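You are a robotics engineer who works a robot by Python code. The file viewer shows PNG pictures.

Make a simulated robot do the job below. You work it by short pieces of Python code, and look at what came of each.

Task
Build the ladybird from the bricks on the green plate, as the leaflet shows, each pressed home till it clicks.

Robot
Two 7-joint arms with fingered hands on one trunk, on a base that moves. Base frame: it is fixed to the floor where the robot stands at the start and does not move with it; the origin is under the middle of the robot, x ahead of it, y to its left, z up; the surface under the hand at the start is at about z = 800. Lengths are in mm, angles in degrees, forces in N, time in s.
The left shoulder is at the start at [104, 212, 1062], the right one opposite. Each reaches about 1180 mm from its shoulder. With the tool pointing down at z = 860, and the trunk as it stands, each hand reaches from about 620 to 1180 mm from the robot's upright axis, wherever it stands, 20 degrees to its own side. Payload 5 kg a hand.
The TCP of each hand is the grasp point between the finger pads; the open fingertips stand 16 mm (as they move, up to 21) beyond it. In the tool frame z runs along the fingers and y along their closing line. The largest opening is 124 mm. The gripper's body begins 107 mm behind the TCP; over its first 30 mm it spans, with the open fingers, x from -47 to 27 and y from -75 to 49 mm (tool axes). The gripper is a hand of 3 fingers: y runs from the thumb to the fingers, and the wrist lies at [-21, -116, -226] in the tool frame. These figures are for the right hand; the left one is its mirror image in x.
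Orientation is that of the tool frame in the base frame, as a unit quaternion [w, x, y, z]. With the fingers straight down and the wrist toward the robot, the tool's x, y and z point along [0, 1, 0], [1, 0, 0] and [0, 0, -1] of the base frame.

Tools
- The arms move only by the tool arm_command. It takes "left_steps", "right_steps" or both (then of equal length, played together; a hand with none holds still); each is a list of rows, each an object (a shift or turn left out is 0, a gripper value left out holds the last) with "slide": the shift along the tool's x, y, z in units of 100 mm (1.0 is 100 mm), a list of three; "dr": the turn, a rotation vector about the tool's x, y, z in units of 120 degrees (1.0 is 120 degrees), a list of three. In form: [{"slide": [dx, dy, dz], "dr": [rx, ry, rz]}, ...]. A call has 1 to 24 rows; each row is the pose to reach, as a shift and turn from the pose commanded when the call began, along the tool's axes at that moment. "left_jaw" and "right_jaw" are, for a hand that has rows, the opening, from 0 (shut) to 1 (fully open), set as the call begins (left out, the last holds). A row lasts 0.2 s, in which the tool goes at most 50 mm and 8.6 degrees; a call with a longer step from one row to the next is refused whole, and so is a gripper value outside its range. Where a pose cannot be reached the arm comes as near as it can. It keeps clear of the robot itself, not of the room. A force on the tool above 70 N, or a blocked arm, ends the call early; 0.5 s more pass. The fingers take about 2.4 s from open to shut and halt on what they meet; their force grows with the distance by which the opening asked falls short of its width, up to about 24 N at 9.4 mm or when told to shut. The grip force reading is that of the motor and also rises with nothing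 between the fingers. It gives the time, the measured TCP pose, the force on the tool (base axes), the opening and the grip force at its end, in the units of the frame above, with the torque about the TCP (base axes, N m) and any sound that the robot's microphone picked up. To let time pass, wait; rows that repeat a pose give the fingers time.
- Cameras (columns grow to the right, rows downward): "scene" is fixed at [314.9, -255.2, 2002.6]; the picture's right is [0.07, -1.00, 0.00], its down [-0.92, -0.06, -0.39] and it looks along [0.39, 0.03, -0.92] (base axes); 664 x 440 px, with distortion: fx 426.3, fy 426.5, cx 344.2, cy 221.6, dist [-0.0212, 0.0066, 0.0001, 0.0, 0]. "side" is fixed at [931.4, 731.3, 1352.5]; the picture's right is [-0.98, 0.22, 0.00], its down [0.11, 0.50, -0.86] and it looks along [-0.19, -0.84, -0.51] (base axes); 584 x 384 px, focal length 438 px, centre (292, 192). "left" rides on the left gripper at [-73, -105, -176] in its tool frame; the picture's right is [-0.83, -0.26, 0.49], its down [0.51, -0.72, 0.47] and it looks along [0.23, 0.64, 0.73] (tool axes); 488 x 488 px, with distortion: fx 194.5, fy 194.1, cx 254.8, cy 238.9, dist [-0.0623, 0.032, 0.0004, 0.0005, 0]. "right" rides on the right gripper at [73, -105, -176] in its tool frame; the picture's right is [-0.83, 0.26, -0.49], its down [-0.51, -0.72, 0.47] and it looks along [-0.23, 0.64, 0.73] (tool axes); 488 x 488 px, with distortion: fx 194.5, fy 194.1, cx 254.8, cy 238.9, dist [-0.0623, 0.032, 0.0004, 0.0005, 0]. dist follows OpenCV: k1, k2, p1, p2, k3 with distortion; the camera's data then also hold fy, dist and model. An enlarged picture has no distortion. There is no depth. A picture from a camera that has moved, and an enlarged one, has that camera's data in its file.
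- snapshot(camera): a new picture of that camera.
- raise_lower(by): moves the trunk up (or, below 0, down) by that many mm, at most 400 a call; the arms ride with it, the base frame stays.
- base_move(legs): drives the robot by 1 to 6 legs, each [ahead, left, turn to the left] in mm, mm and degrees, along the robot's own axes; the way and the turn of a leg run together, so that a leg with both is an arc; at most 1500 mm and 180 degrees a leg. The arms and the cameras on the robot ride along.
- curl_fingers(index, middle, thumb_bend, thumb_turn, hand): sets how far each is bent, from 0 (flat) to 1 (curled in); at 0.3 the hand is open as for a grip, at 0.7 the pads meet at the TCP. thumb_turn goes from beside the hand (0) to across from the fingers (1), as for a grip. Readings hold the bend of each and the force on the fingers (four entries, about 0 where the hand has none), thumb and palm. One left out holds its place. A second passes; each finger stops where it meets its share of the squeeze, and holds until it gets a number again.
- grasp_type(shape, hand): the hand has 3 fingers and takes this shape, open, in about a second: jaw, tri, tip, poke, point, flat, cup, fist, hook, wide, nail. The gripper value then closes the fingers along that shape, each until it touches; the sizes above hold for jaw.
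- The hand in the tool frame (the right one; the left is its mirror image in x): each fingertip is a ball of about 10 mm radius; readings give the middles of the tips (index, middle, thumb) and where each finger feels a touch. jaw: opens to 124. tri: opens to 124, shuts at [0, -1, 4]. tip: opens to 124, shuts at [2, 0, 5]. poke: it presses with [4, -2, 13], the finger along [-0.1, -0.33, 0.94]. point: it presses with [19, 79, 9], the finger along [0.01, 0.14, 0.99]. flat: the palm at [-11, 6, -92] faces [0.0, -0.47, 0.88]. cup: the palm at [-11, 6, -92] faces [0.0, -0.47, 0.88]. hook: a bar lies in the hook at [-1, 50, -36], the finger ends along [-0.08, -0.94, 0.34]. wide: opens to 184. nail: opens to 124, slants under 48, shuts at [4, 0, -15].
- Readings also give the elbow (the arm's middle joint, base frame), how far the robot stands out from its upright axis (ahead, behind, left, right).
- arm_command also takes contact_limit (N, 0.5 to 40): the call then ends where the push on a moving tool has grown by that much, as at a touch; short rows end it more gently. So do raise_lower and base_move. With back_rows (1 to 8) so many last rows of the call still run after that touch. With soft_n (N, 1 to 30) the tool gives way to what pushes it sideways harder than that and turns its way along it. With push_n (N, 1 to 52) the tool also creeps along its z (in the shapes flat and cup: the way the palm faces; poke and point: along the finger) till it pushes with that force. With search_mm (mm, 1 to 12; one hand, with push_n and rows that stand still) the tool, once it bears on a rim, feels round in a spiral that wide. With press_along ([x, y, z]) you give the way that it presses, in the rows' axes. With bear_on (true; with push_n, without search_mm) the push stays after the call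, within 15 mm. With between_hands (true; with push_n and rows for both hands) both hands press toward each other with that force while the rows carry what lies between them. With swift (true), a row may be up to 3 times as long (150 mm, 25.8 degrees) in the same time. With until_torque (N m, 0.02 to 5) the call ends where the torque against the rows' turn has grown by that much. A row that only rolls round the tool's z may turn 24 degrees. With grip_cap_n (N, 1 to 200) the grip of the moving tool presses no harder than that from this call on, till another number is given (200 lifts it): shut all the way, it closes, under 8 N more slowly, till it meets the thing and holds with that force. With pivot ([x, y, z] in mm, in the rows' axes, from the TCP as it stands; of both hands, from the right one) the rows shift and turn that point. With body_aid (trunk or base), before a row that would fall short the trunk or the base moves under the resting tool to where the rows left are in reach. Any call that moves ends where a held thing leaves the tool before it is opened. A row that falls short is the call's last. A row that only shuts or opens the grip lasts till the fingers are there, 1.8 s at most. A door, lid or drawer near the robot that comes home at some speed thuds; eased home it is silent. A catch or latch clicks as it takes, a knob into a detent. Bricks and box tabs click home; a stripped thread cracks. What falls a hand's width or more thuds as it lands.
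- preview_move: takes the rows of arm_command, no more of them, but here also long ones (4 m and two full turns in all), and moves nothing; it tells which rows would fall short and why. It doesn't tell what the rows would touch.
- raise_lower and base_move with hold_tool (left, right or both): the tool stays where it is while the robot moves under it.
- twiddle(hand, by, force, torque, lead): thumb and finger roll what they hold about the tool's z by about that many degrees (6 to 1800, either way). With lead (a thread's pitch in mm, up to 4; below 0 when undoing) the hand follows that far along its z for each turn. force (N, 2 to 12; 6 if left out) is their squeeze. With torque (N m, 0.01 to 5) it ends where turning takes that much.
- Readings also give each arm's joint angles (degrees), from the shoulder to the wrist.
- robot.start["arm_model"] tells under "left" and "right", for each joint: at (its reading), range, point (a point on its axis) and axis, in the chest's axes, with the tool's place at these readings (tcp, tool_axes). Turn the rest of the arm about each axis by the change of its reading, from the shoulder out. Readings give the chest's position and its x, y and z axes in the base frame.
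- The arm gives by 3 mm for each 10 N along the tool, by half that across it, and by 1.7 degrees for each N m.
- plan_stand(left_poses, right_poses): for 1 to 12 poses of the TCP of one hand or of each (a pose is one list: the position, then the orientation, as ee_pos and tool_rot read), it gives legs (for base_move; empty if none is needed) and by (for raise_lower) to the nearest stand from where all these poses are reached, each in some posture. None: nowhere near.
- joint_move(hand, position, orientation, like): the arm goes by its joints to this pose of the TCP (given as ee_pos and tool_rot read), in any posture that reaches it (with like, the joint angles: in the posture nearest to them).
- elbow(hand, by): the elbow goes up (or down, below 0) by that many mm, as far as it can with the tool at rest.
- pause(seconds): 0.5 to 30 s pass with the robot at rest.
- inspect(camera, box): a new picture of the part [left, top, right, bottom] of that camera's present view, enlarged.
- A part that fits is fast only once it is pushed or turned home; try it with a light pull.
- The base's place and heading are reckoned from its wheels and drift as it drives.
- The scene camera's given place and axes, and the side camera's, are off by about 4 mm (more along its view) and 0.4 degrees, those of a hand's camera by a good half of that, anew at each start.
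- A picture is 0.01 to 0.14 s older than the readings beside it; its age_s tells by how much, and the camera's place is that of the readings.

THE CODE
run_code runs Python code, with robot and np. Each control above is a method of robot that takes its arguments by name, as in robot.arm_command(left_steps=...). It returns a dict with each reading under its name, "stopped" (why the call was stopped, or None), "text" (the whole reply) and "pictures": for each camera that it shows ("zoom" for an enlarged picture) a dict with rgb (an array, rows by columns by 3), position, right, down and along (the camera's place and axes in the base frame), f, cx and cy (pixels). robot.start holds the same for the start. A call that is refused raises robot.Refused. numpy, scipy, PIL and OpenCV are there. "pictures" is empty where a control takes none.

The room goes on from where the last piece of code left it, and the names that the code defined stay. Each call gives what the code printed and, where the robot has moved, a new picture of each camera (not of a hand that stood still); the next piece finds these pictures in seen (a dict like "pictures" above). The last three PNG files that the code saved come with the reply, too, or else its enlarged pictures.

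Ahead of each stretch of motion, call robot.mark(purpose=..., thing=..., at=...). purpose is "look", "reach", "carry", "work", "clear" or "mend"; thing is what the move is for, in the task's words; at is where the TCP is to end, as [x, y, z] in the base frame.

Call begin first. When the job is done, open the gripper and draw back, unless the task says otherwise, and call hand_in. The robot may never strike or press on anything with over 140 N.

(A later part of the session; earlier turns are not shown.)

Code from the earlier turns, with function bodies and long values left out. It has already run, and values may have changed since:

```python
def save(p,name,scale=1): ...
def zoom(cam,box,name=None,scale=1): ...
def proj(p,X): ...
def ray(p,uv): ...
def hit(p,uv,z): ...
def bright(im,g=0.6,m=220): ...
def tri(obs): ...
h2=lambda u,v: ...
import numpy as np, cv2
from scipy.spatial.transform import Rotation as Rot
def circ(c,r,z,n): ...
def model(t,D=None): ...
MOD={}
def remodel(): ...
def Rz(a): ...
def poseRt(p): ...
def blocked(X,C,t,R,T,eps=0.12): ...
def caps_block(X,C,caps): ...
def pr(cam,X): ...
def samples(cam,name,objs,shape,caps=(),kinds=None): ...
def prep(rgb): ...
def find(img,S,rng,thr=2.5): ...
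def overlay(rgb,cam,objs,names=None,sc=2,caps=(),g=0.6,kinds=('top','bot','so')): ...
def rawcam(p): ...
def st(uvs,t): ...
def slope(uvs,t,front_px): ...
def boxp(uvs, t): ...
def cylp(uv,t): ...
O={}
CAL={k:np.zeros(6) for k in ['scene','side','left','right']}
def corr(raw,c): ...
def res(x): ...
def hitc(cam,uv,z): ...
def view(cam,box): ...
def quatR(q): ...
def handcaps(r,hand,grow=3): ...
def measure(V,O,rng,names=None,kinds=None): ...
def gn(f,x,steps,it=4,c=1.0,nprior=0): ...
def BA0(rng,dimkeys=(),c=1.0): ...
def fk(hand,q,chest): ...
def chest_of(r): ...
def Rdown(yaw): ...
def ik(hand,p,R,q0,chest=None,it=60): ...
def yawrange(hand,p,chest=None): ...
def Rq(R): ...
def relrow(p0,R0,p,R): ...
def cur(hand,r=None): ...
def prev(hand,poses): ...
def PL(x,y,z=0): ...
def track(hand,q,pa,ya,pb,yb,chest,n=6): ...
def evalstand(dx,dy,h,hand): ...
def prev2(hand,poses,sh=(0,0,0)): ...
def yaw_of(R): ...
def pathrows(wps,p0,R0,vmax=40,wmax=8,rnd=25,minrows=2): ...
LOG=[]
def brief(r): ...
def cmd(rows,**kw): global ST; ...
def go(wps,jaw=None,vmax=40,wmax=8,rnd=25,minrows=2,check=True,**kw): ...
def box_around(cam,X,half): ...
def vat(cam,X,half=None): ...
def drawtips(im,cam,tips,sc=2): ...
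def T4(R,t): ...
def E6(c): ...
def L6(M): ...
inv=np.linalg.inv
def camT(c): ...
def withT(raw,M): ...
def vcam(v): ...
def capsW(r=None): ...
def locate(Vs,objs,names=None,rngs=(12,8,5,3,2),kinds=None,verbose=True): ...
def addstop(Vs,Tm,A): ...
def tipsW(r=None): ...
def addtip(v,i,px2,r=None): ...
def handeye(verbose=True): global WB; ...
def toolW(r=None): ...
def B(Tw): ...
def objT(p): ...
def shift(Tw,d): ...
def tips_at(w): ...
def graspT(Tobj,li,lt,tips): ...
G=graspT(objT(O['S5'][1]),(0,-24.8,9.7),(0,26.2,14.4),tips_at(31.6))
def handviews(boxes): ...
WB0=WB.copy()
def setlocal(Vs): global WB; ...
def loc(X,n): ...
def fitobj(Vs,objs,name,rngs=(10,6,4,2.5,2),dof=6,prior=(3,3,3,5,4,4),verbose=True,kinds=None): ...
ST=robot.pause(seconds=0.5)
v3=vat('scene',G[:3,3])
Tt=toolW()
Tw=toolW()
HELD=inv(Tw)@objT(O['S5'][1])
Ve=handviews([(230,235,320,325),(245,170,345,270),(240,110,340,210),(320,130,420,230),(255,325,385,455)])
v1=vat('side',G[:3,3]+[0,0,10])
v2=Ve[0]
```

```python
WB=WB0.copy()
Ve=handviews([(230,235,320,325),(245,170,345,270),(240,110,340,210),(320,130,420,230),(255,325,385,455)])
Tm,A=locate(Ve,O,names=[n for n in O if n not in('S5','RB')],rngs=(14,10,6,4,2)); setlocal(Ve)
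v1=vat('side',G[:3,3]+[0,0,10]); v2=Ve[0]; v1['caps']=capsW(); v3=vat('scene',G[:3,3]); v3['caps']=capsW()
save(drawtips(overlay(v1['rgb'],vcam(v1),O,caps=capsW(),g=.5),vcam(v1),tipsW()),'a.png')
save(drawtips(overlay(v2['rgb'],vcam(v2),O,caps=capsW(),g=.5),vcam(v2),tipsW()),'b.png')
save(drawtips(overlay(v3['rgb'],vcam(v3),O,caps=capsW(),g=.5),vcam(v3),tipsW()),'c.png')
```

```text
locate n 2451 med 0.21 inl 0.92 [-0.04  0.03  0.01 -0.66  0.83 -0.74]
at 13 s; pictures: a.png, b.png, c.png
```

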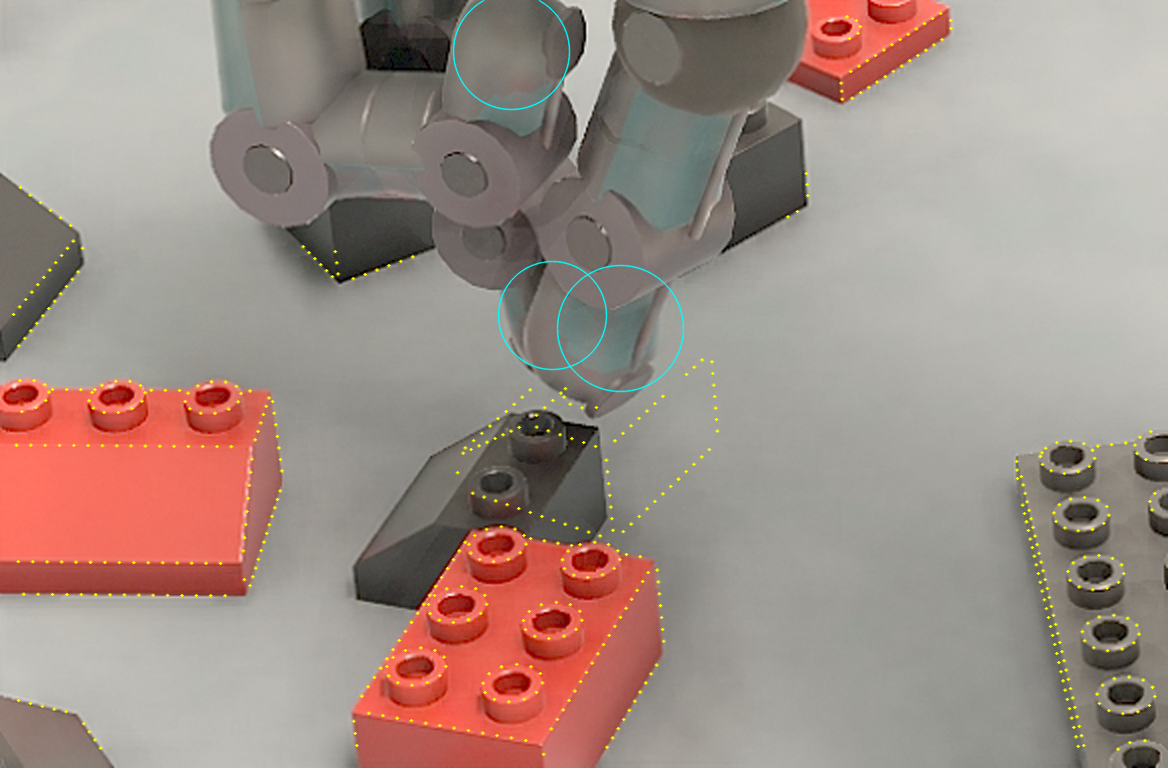

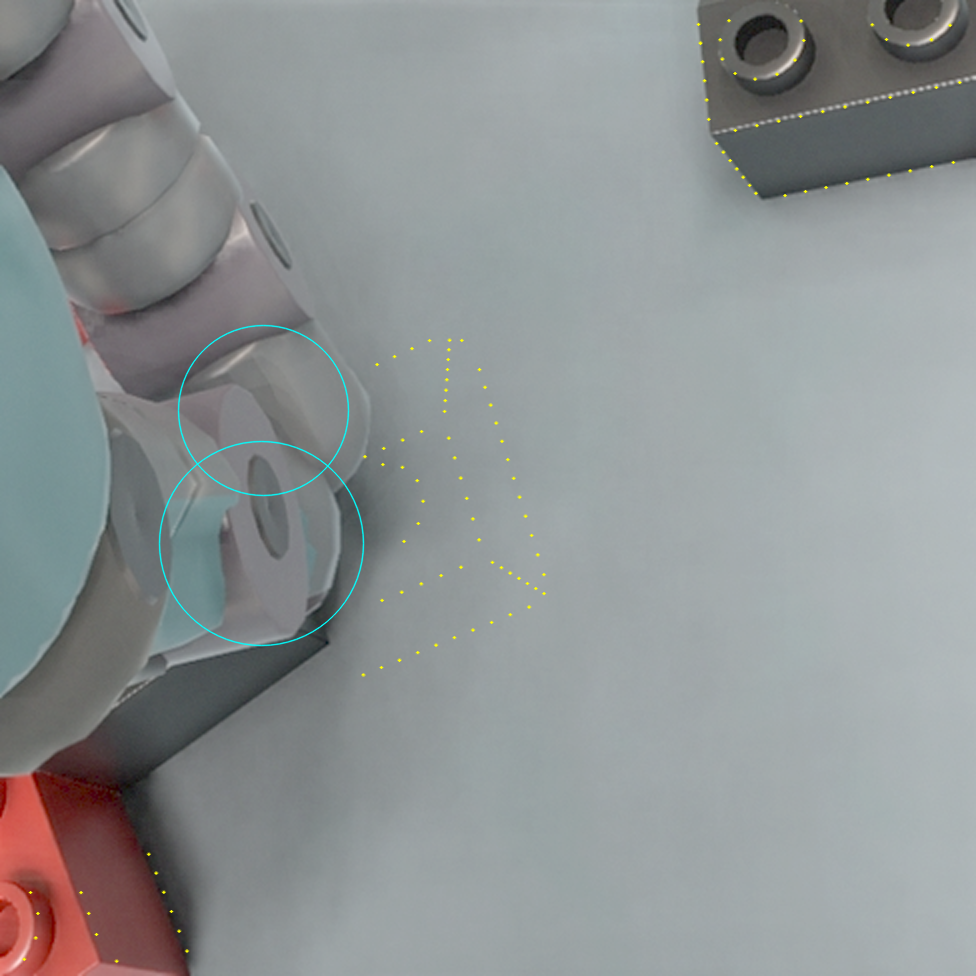

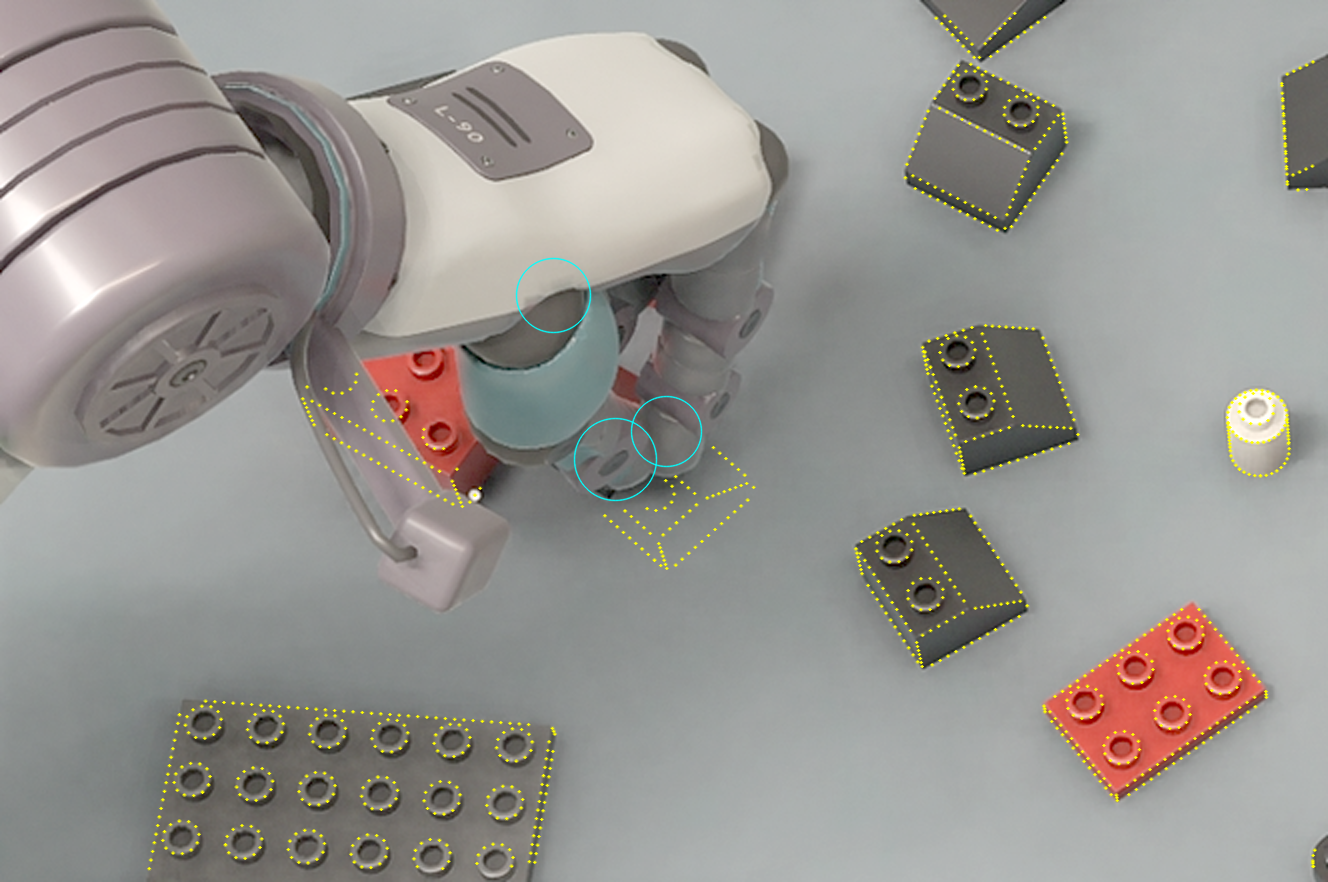

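```python
c_=vcam(v1); a_=hitc(c_,h2(540,425),807.62+22.9); b_=hitc(c_,h2(497,483),807.62+22.9); ax=b_-a_; yw=np.degrees(np.arctan2(ax[1],ax[0]))
O['S5'][1]=np.r_[((a_+b_)/2-Rz(yw)@[0,8,0])[:2],807.62,yw]; print(O['S5'][1])
ZM=807.62
def uv_raw(cam,X):
    p=SNAP.get(cam) if cam!='left' else None
    if p is None: p=SNAP[cam]=robot.snapshot(camera=cam)['pictures'][cam]
    return p
SNAP={}
def autoviews(names,nmax=6,half=46,first=None):
    p=robot.snapshot(camera='left')['pictures']['left']; cam=withT(rawcam(p),WB@camT(rawcam(p))@E6(CAL['left'])); q=dict(p,position=cam['C'],right=cam['R'][:,0],down=cam['R'][:,1],along=cam['R'][:,2])
    cp=capsW(); pts=[];wts=[]
    for n in names:
        R,t=poseRt(O[n][1]); m=MOD[O[n][0]]; X=np.c_[m['studs'],np.full(len(m['studs']),m['H'])]@R.T+t
        d=(X-cam['C'])@cam['R']; ok=(d[:,2]>60)&(np.abs(d[:,0]/d[:,2])<1.3)&(np.abs(d[:,1]/d[:,2])<1.3)&~caps_block(X,cam['C'],cp)
        if ok.any():
            u=proj(q,X[ok]); g=(u>12).all(1)&(u<476).all(1); pts.append(u[g]); wts.append((3/len(X)**.7*(250/np.linalg.norm(d[ok],axis=1)))[g])
    pts=np.vstack(pts); wts=np.concatenate(wts); boxes=[]
    def bx(c,h): c=np.clip(c,h,488-h); return (round(c[0]-h),round(c[1]-h),round(c[0]-h)+2*h,round(c[1]-h)+2*h)
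    if first is not None:
        b=bx(proj(q,first),41); boxes.append(b); wts=np.where((pts[:,0]>b[0]+5)&(pts[:,0]<b[2]-5)&(pts[:,1]>b[1]+5)&(pts[:,1]<b[3]-5),0,wts)
    g=np.stack(np.meshgrid(np.arange(half,489-half,8),np.arange(half,489-half,8)),-1).reshape(-1,2)
    cov=(np.abs(g[:,None]-pts[None])<half-9).all(2)
    while len(boxes)<nmax:
        s_=cov@wts
        if s_.max()<0.5: break
        best=np.where(s_>s_.max()-1e-6)[0]; k=best[np.linalg.norm(g[best]-g[best].mean(0),axis=1).argmin()]
        boxes.append(bx(g[k],half)); wts=np.where(cov[k],0,wts)
    return handviews(boxes)
def look(exclude=(),first=None,record=True,nmax=6,names=None):
    global WB
    WB=WB0.copy(); names=names or [n for n in O if n not in exclude]
    Vs=autoviews(names,nmax,first=first); Tm,A=locate(Vs,O,names=names,rngs=(14,10,6,4,2))
    if record: addstop(Vs,Tm,A)
    setlocal(Vs); return Vs
def fixedviews(X,cams=('side','scene')):
    out=[vat(c,X) for c in cams]; cp=capsW()
    for v in out: v['caps']=cp
    return out
def show(Vs,names='abc',g=.5):
    for v,n in zip(Vs,names): save(drawtips(overlay(v['rgb'],vcam(v),O,caps=v['caps'],g=g),vcam(v),tipsW()),n+'.png')
def sidegrasp(n,flip,w,y=6,z=15.2,zt=None):
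    s_=(w+17.5)/2; sg=-1 if flip else 1
    return graspT(objT(O[n][1]),(sg*s_,y,z),(-sg*s_,y,zt or z+0.4),tips_at(w))
def tips_at(w):
    s_=(w+17.5)/2
    return np.array([-1.6,s_,5.3]),np.array([0.3,-s_,4.4])
WB=WB0.copy()
G=sidegrasp('S3',True,31.6); print(G,yaw_of(G))
robot.mark(purpose='reach',thing='black slope brick',at=[float(a) for a in B(G)[0]])
Tw=toolW()
go([B(shift(Tw,(0,0,35))),B(shift(G,(0,0,60))),B(shift(G,(0,0,16)))],jaw=46/124,grip_cap_n=15)
Vh=look(exclude=['S5'],first=O['S3'][1][:3]+[0,0,15]); print(loc(tipsW(),'S3'))
Vf=fixedviews(O['S5'][1][:3]); fitobj(Vf,O,'S5',dof=3); fitobj(Vf,O,'RB',dof=3,rngs=(4,2))
show([Vh[0]]+Vf)
```

```text
[927.08   7.24 807.62  60.77]
[[  -0.16    0.99    0.01 1027.34]
 [   0.99    0.16    0.   -188.55]
 [  -0.      0.01   -1.    827.87]
 [   0.      0.      0.      1.  ]] 9.175433167103563
t 15.3 pos [1029.2, -195.6, 841.3] yaw 8.9 F [-0.2, -0.6, 0.7] w 42.8 gf 0.0 ff [0.0, 0.0, 0.0, 0.0, 0.0, 0.0] tips [[-0.4, 31.8, 5.1], [0.3, -33.2, 4.1]] elb [616.5, 140.1, 1031.8] | left joints allow a turn about the tool's z of: [90.0, -60.0]
locate n 1855 med 0.35 inl 0.80 [ 0.12 -0.13 -0.15 -0.93  1.14 -0.4 ]
[[-31.58   5.55  29.79]
 [  5.65  -7.07  92.1 ]
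 [ 33.41   7.3   30.25]]
fit S5 [928.13   7.74 807.62  63.41   0.     0.  ] n [119] med 0.14 inl 0.98 sd [0.06 0.08 0.29]
fit RB [ 925.82   53.21  807.62 -116.74    0.      0.  ] n [259, 72] med 0.18 inl 0.88 sd [0.03 0.05 0.12]
at 15 s; pictures: scene, left, side, a.png, b.png, c.png
```

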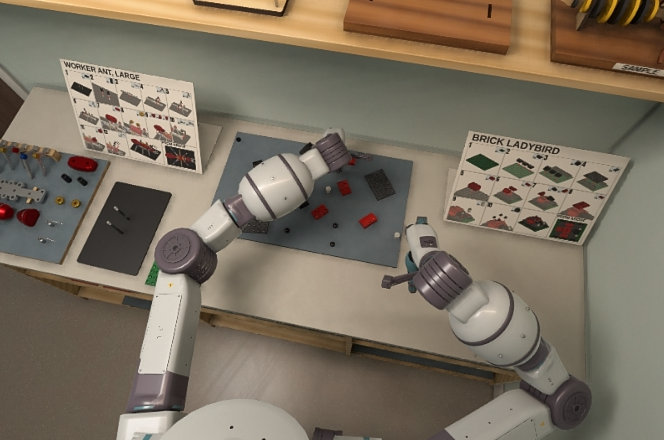

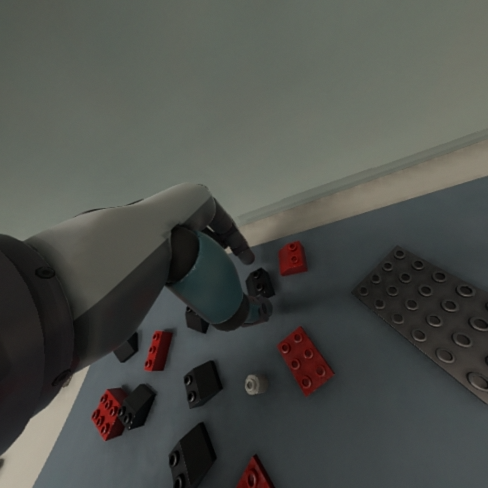

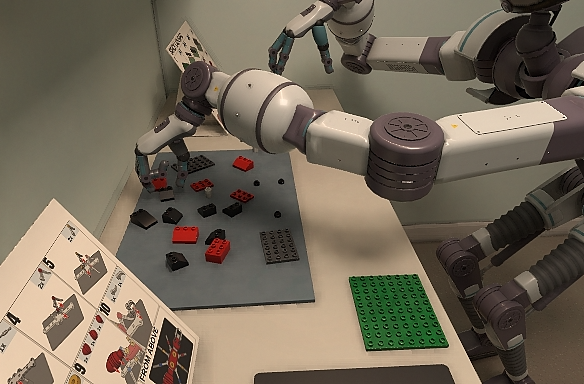

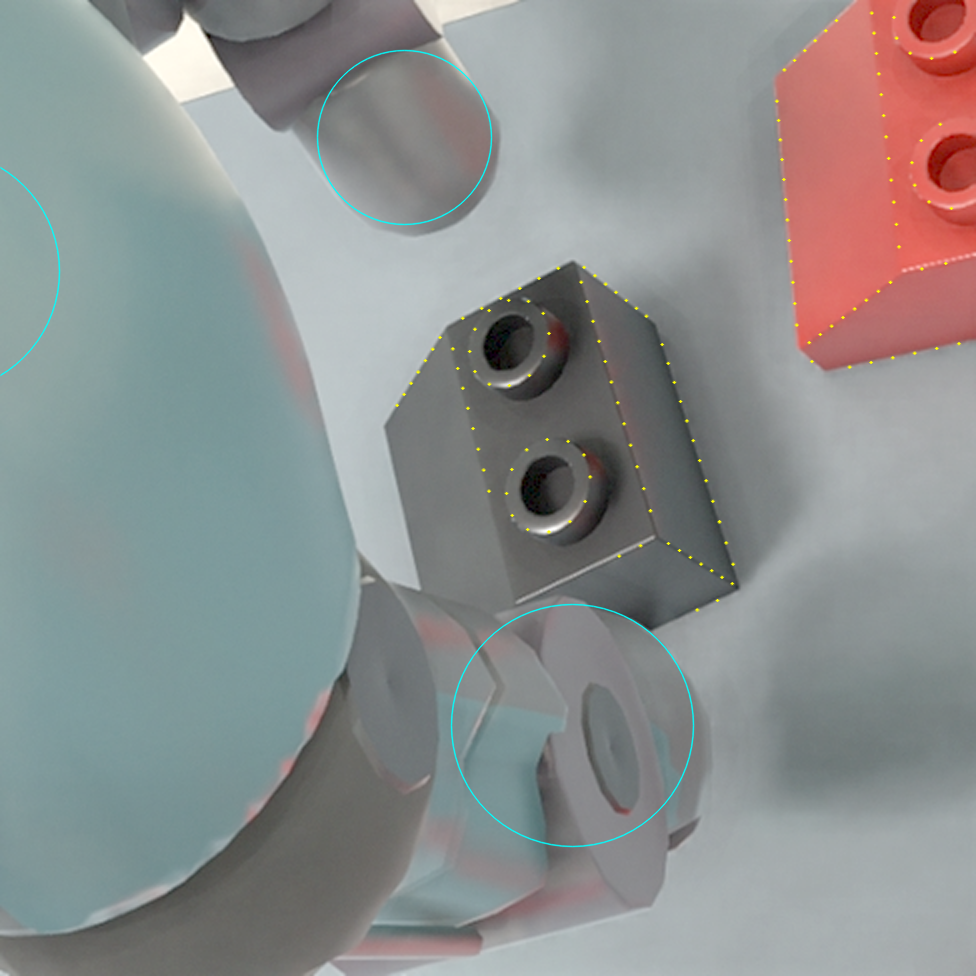

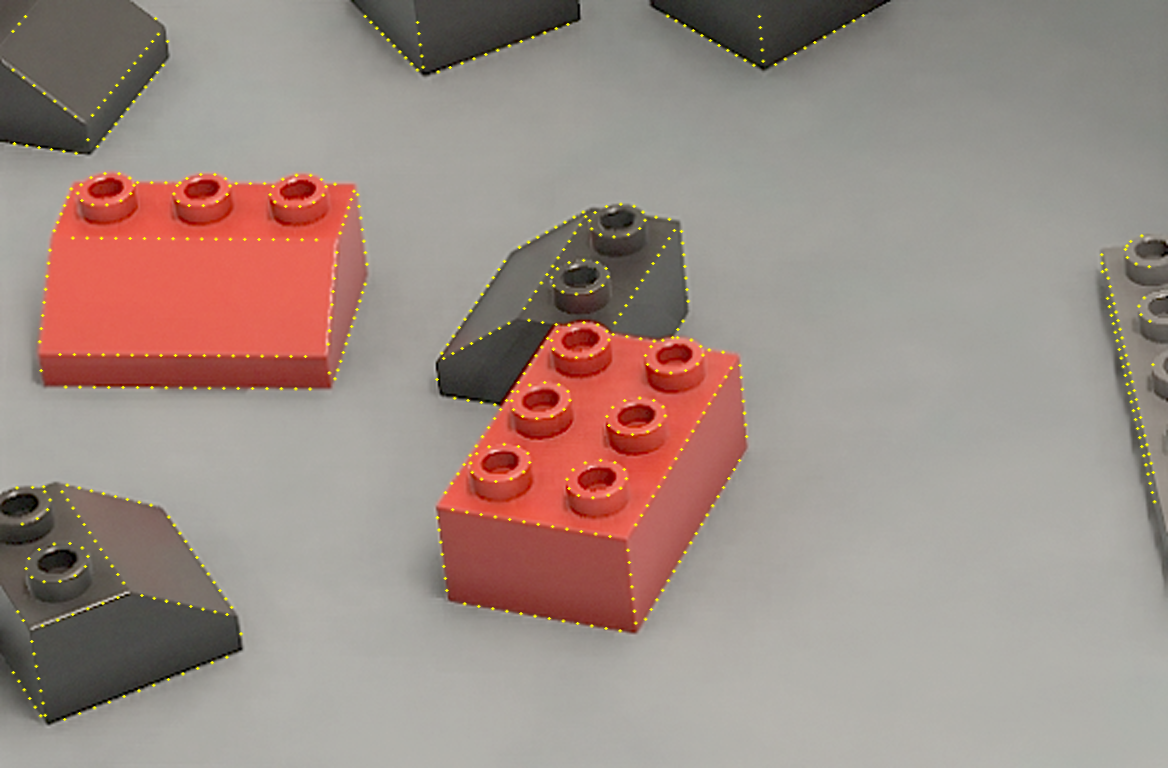

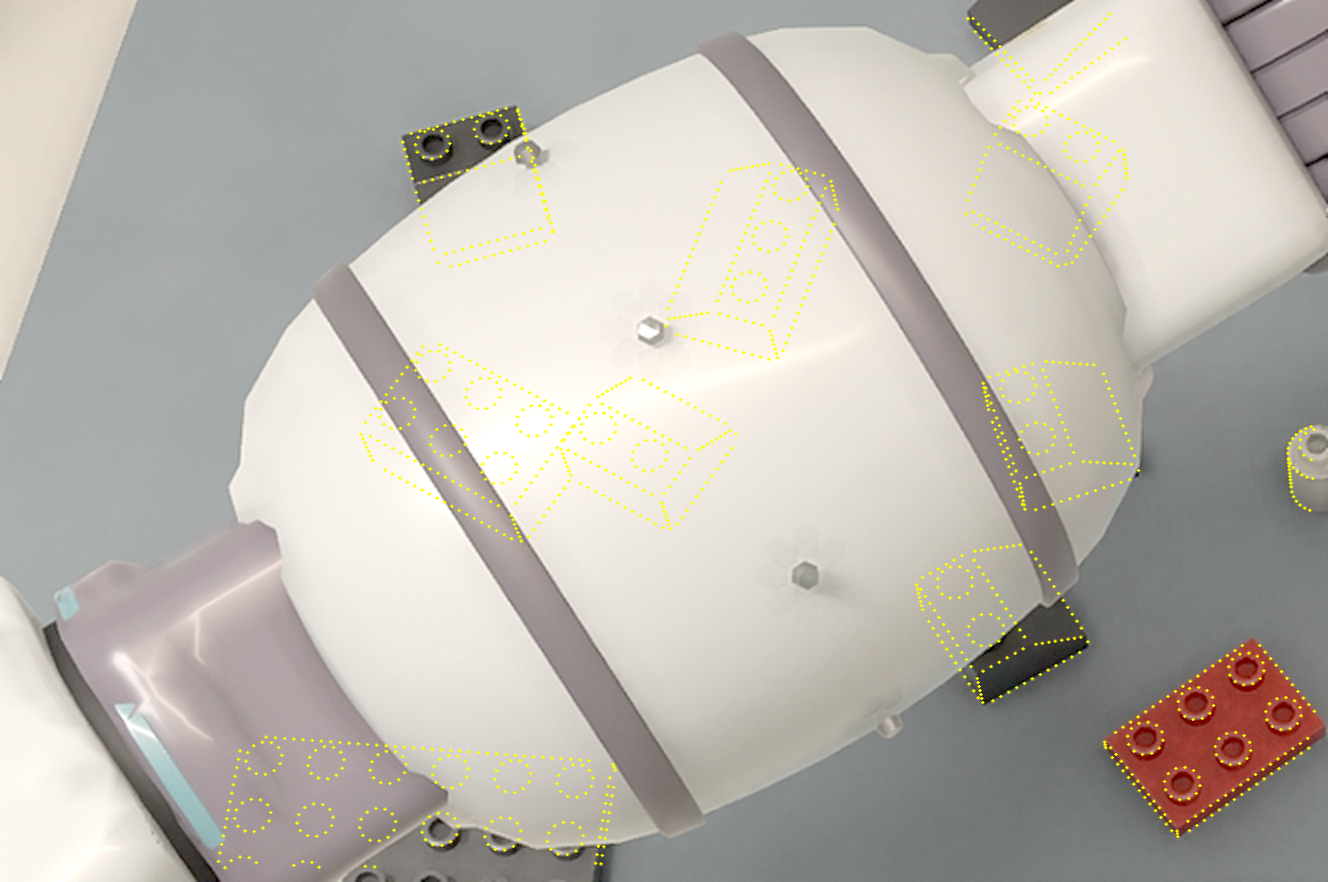

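```python
go([B(G)],vmax=10)
print(loc(tipsW(),'S3'))
Z={'slide':[0,0,0],'dr':[0,0,0]}
cmd([Z],left_jaw=0.0,grip_cap_n=15)
Vh=look(exclude=['S3'],first=O['S3'][1][:3]+[0,0,15]); Vf=fixedviews(O['S3'][1][:3])
fitobj([Vh[0]]+Vf,O,'S3'); print(loc(tipsW(),'S3'))
show([Vh[0]]+Vf)
```

```text
t 16.2 pos [1026.9, -192.2, 826.1] yaw 8.9 F [-0.7, -0.4, 0.5] w 42.8 gf 0.1 ff [0.0, 0.0, 0.0, 0.0, 0.0, 0.0] tips [[-0.4, 31.8, 5.1], [0.3, -33.2, 4.1]] elb [615.8, 140.8, 1020.2] | left joints allow a turn about the tool's z of: [90.0, -60.0]
[[-29.75   1.93  14.57]
 [  7.47 -10.68  76.89]
 [ 35.23   3.69  15.03]]
t 17.7 pos [1027.8, -191.9, 827.0] yaw 8.8 F [0.6, -0.1, 3.8] w 15.2 gf 14.7 ff [0.1, 0.0, 0.0, 0.0, 0.0, 0.1] tips [[-2.6, 15.6, 5.4], [0.1, -24.2, 4.6]] elb [616.4, 143.3, 1021.7] | left_mean force: [0.26, 0.13, 1.54] / left joints allow a turn about the tool's z of: [90.0, -60.0]
locate n 1748 med 0.30 inl 0.87 [ 0.1  -0.1  -0.18  0.12  1.91 -0.38]
fit S3 [1023.22 -184.76  807.68 -174.69   -0.     -0.1 ] n [81, 89] med 0.17 inl 0.95 sd [0.08 0.07 0.05 0.19 0.19 0.24]
[[-17.48   3.54  14.  ]
 [  4.12 -10.24  77.53]
 [ 22.41   3.4   14.44]]
at 18 s; pictures: scene, left, side, a.png, b.png, c.png
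```

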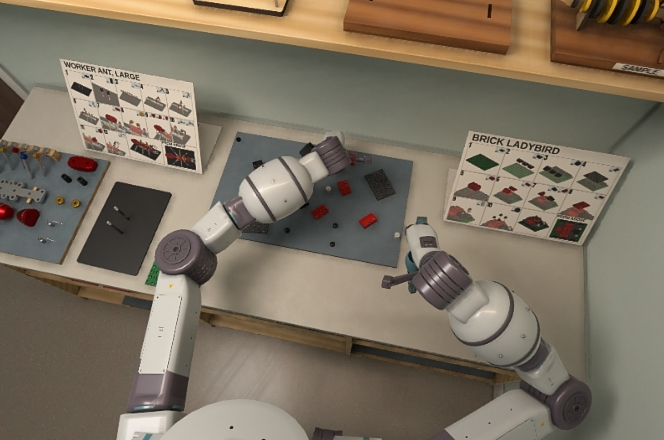

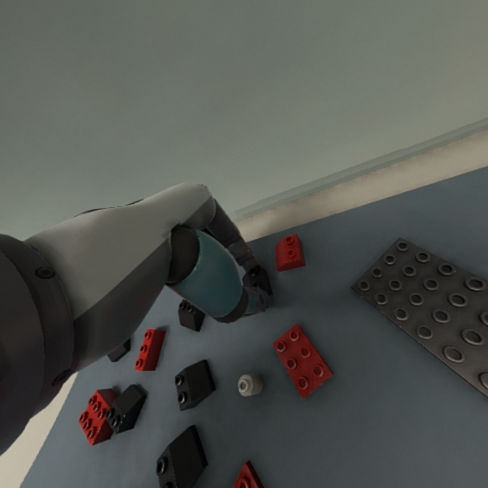

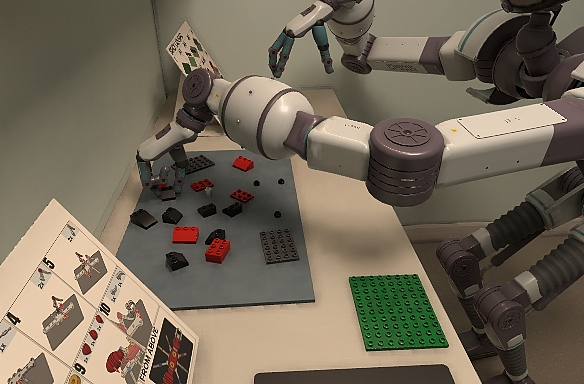

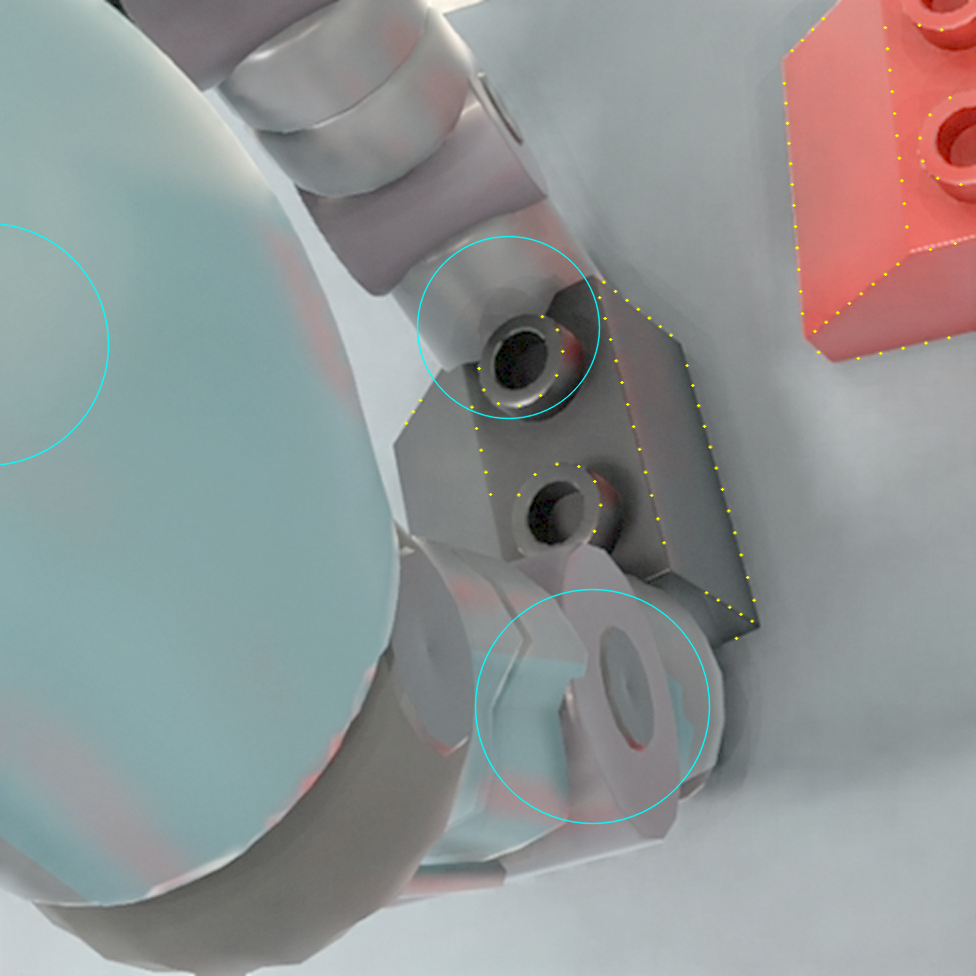

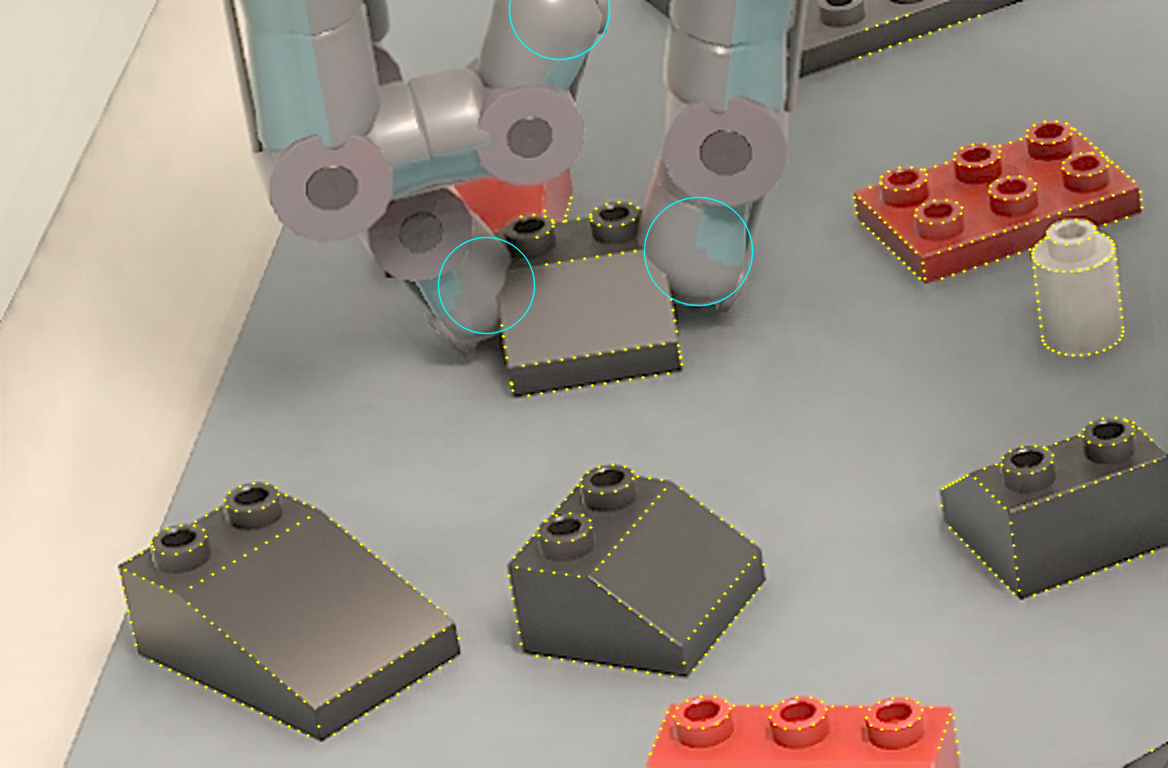

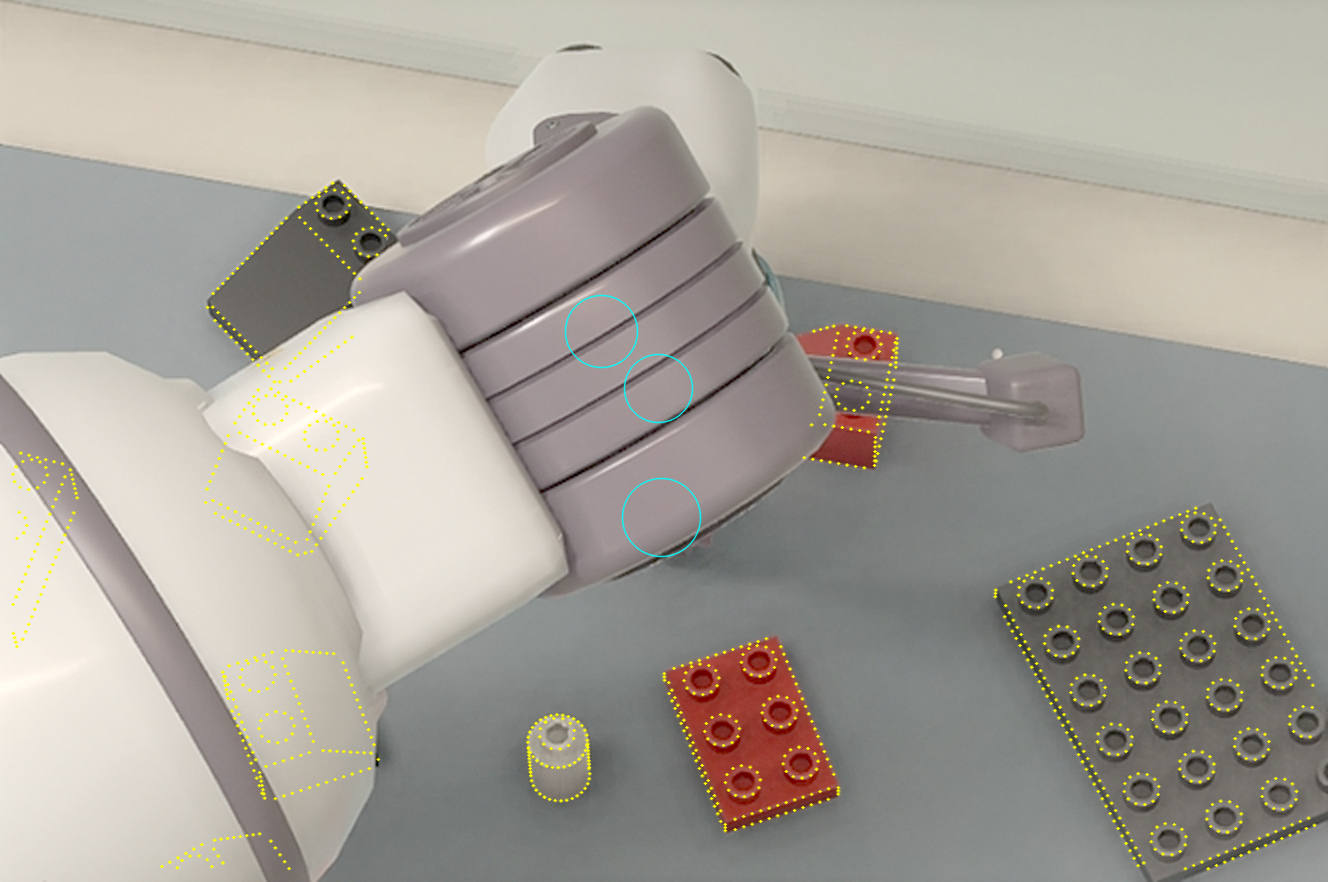

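```python
CMD=T4(cur('left')[1],np.array([1029.85,-192.7,829.2]))
def rowT(row): return T4(Rot.from_rotvec(np.radians(np.array(row['dr'])*120)).as_matrix(),np.array(row['slide'])*100)
def cmd(rows,**kw):
    global ST,CMD
    ST=robot.arm_command(left_steps=rows,**kw); LOG.append({k:v for k,v in ST.items() if k!='pictures'})
    if ST['stopped'] or 'push_n' in kw: CMD=T4(*cur('left')[::-1])
    else: CMD=CMD@rowT(rows[-1])
    print(brief(ST).replace("left joints allow a turn about the tool's z of",'turn'),'err',cur('left')[0]-CMD[:3,3]); return ST
def go(wps,jaw=None,vmax=40,wmax=8,rnd=25,minrows=2,check=True,rel=False,**kw):
    p0,R0=cur('left') if rel else (CMD[:3,3].copy(),CMD[:3,:3].copy())
    poses=pathrows(wps,p0,R0,vmax,wmax,rnd,minrows)
    nch=int(np.ceil(len(poses)/24)); per=int(np.ceil(len(poses)/nch))
    if nch==1 and np.degrees(max(Rot.from_matrix(R0.T@R).magnitude() for _,R in poses))>172: per=int(np.ceil(len(poses)/2))
    for i in range(0,len(poses),per):
        rows=[relrow(p0,R0,p,R) for p,R in poses[i:i+per]]
        if check and len(poses)>4:
            tx=robot.preview_move(left_steps=rows)['text'].split('\n')[0]
            if 'every row' not in tx: raise RuntimeError(tx)
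        k2=dict(kw)
        if jaw is not None and i==0: k2['left_jaw']=float(jaw)
        r=cmd(rows,**k2)
        if r['stopped']: return r
        p0,R0=poses[min(i+per,len(poses))-1]
    return r
def poseof(M):
    R=M[:3,:3]; z=R[:,2]; ax=np.cross([0,0,1],z); an=np.arcsin(min(1,np.linalg.norm(ax))); rv=ax/(np.linalg.norm(ax)+1e-12)*an
    R2=Rot.from_rotvec(-rv).as_matrix()@R
    return np.array([*M[:3,3],np.degrees(np.arctan2(R2[1,0],R2[0,0])),*np.degrees(rv[:2])])
ZL={0:0,1:19.2,2:25.6,3:44.8,4:51.2}
def target(x,y,layer,yaw): return objT(O['green'][1])@T4(Rz(yaw),[x,y,6.4+ZL[layer]])
def hold(n):
    global HELD; HELD=inv(toolW())@objT(O[n][1])
def follow(n): O[n][1]=poseof(toolW()@HELD)
def err(n,TG): return poseof(inv(TG)@objT(O[n][1]))
hold('S3'); TG=target(48,48,0,180); Gp=TG@inv(HELD); print(Gp,yaw_of(Gp))
robot.mark(purpose='carry',thing='black slope brick',at=[float(a) for a in B(Gp)[0]])
Tw=toolW(); WB=WB0.copy()
go([B(shift(Tw,(0,0,65))),B(shift(Gp,(0,0,65))),B(shift(Gp,(0,0,14)))])
WB=WB0.copy(); follow('S3')
Vf=fixedviews(TG[:3,3]); fitobj(Vf,O,'green',dof=3,rngs=(4,2))
Vh=look(exclude=['S3'],first=O['S3'][1][:3]+[0,0,12]); follow('S3')
fitobj([Vh[0]]+Vf,O,'S3',prior=(3,3,3,5,8,8)); print('err',err('S3',TG)); print(loc(tipsW(),'S3'))
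show([Vh[0]]+Vf)
```

```text
[[  1.    -0.1    0.   686.27]
 [ -0.1   -1.    -0.01 197.29]
 [  0.     0.01  -1.   825.43]
 [  0.     0.     0.     1.  ]] -95.70334706836131
t 21.6 pos [683.2, 192.7, 836.4] yaw -95.5 F [0.4, -0.4, -0.5] w 10.8 gf 14.8 ff [17.0, 0.1, 0.1, 0.0, 17.1, 0.1] tips [[-3.5, 16.1, 5.8], [1.9, -21.8, 4.2]] elb [343.4, 544.5, 1003.4] | left_touch: [[-3.1, 13.2, 6.0], -, [1.0, -17.6, 4.5]] / turn: [130.0, -200.0] err [-5.03 -0.39 -3.53]
fit green [648.85 253.79 799.77 -99.3    0.     0.  ] n [954, 1818] med 0.23 inl 0.90 sd [0.01 0.01 0.02]
locate n 3090 med 0.39 inl 0.75 [-0.03  0.07 -0.11 -0.53  0.12 -0.74]
fit S3 [684.68 199.81 817.4   77.3    1.97  -0.23] n [79, 38, 69] med 0.22 inl 0.89 sd [0.06 0.12 0.11 0.2  0.29 0.23]
err [ 0.53  3.93 11.23 -3.32  0.1  -1.98]
[[-19.01   4.13  14.08]
 [  5.67  -9.98  88.5 ]
 [ 19.3    3.64  13.88]]
at 22 s; pictures: scene, left, side, a.png, b.png, c.png
```

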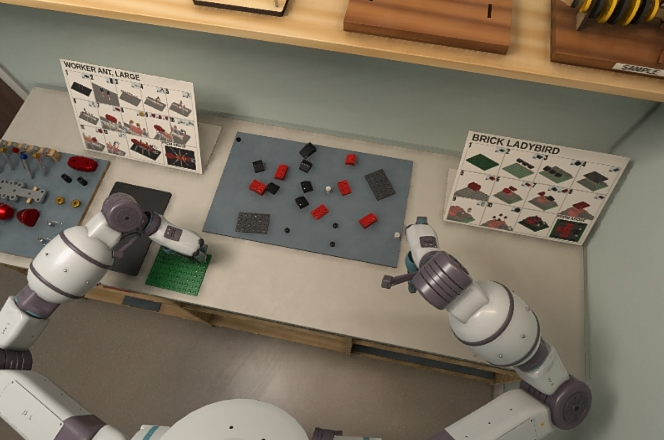

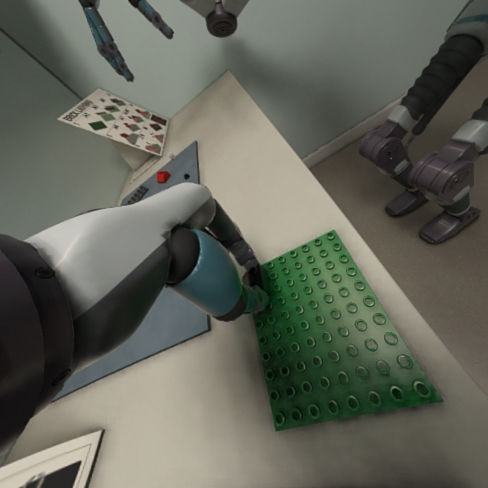

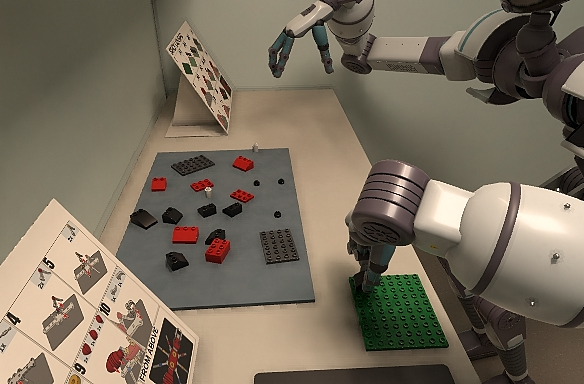

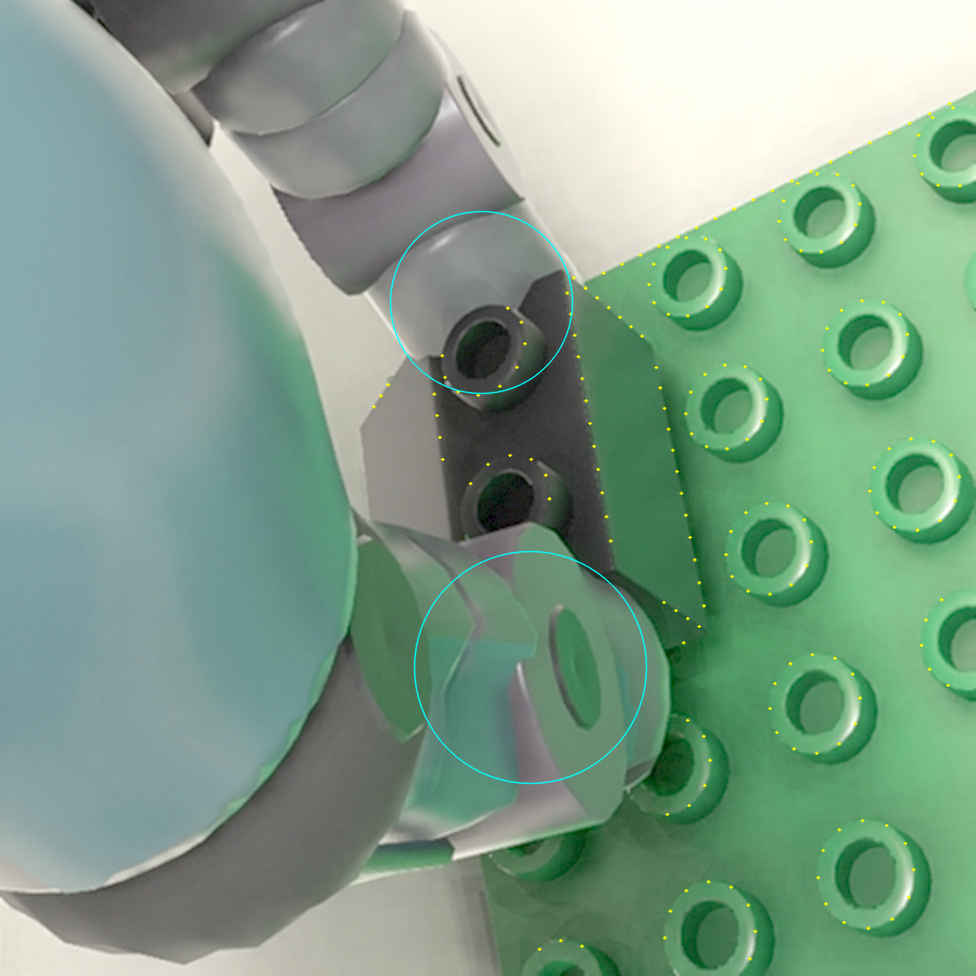

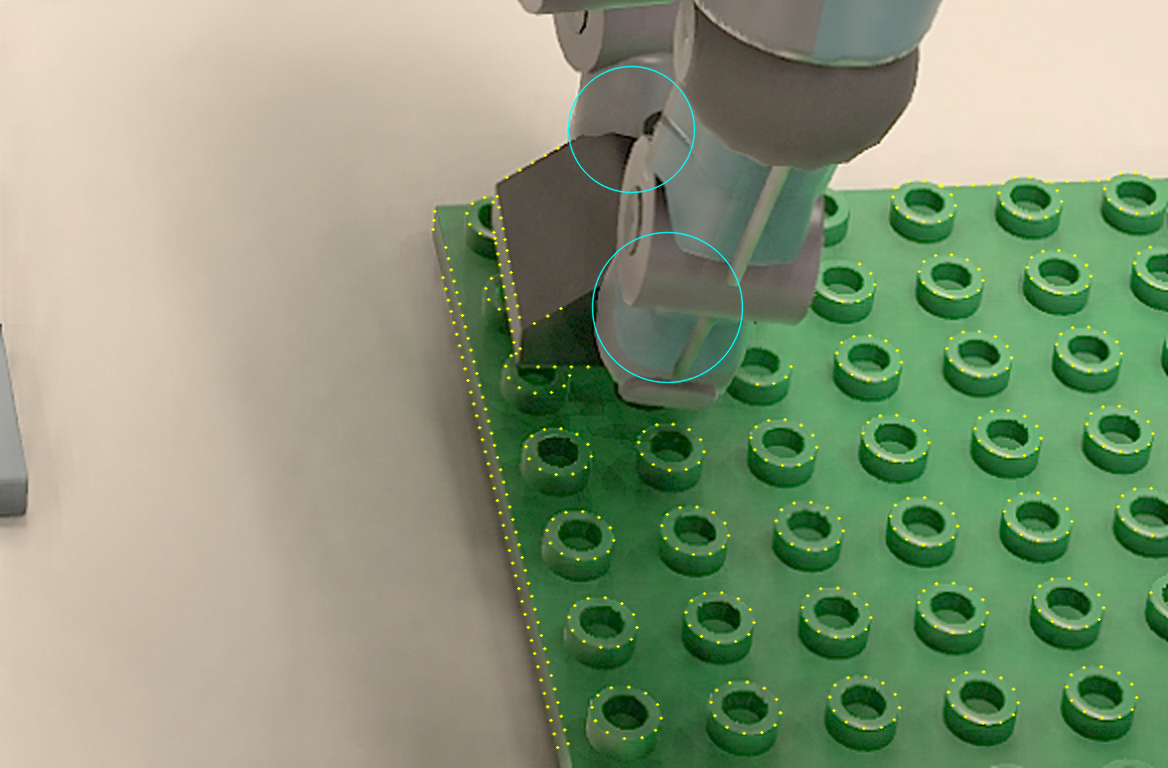

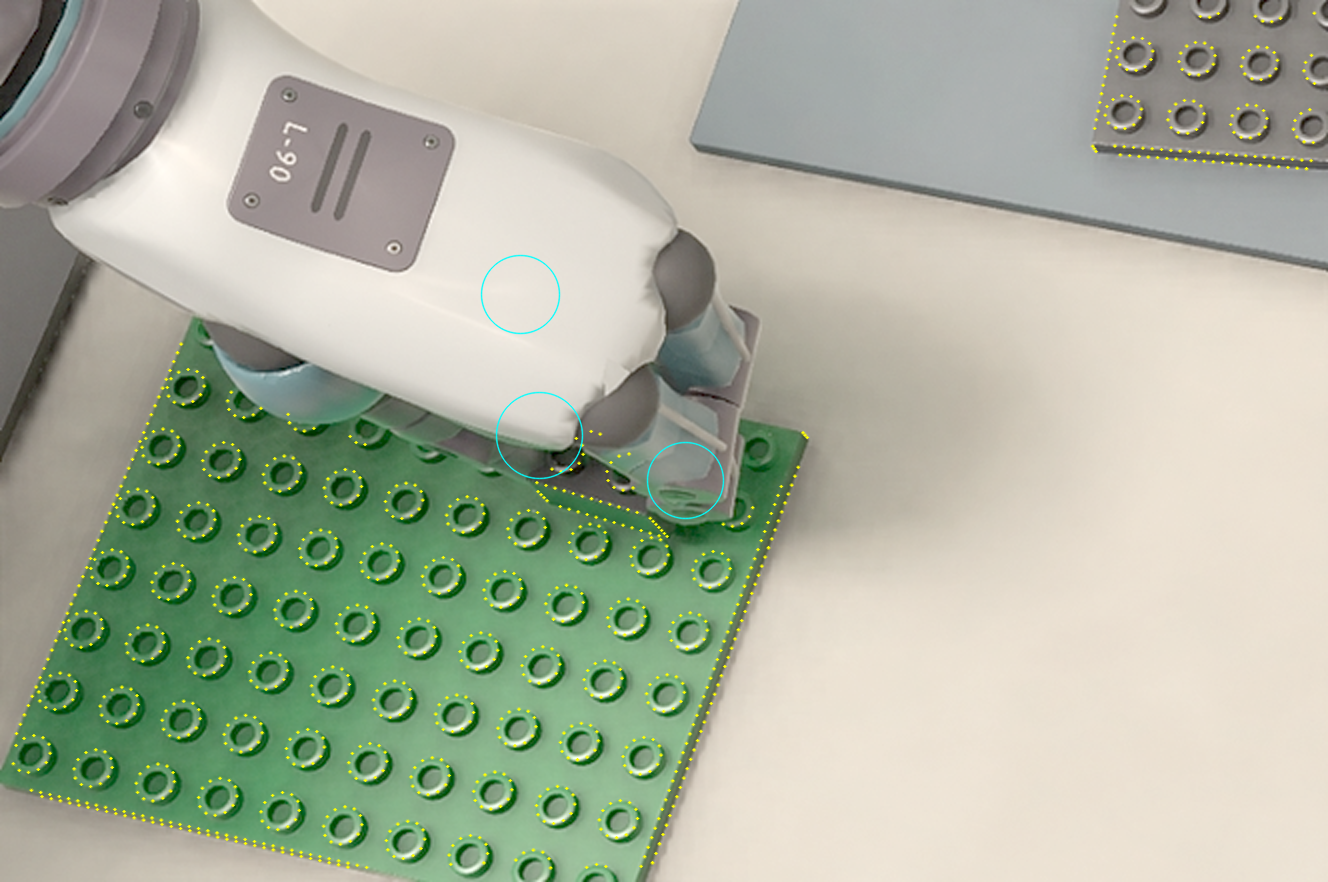

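```python
def aim(n,TG,dz,**kw):
    hold(n); Gp=shift(TG,(0,0,dz))@inv(HELD); kw.setdefault('vmax',8); return go([B(Gp)],rel=True,**kw)
def see(n,TG,cams=('side','scene'),prior=(2,2,2,3,3,3),disp=True,exclude=()):
    global Vh,Vf
    follow(n); Vh=look(exclude=[n]+list(exclude),first=O[n][1][:3]+[0,0,MOD[O[n][0]]['H']*.6]); follow(n); Vf=fixedviews(O[n][1][:3],cams)
    fitobj([Vh[0]]+Vf,O,n,prior=prior); e=err(n,TG); print('ERR',e); hold(n)
    if disp: show([Vh[0]]+Vf)
    return e
aim('S3',TG,6.3)
e=see('S3',TG)
```

```text
t 22.6 pos [688.4, 191.5, 831.5] yaw -92.2 F [-0.2, 0.3, -0.1] w 10.8 gf 15.0 ff [17.0, 0.1, 0.0, 0.0, 17.0, 0.0] tips [[-3.5, 16.1, 5.8], [1.9, -21.8, 4.2]] elb [336.1, 547.6, 998.7] | left_touch: [[-2.3, 12.8, 6.9], -, [0.3, -18.5, 4.4]] / turn: [130.0, -200.0] err [-3.79 -0.9  -3.58]
locate n 2994 med 0.41 inl 0.75 [ 0.06  0.09 -0.32 -0.67  0.3  -1.07]
fit S3 [689.44 197.57 812.32  80.58   0.     0.04] n [80, 38, 75] med 0.20 inl 0.88 sd [0.06 0.12 0.1  0.2  0.28 0.23]
ERR [-0.91 -1.13  6.15 -0.03  0.04  0.  ]
at 23 s; pictures: scene, left, side, a.png, b.png, c.png
```

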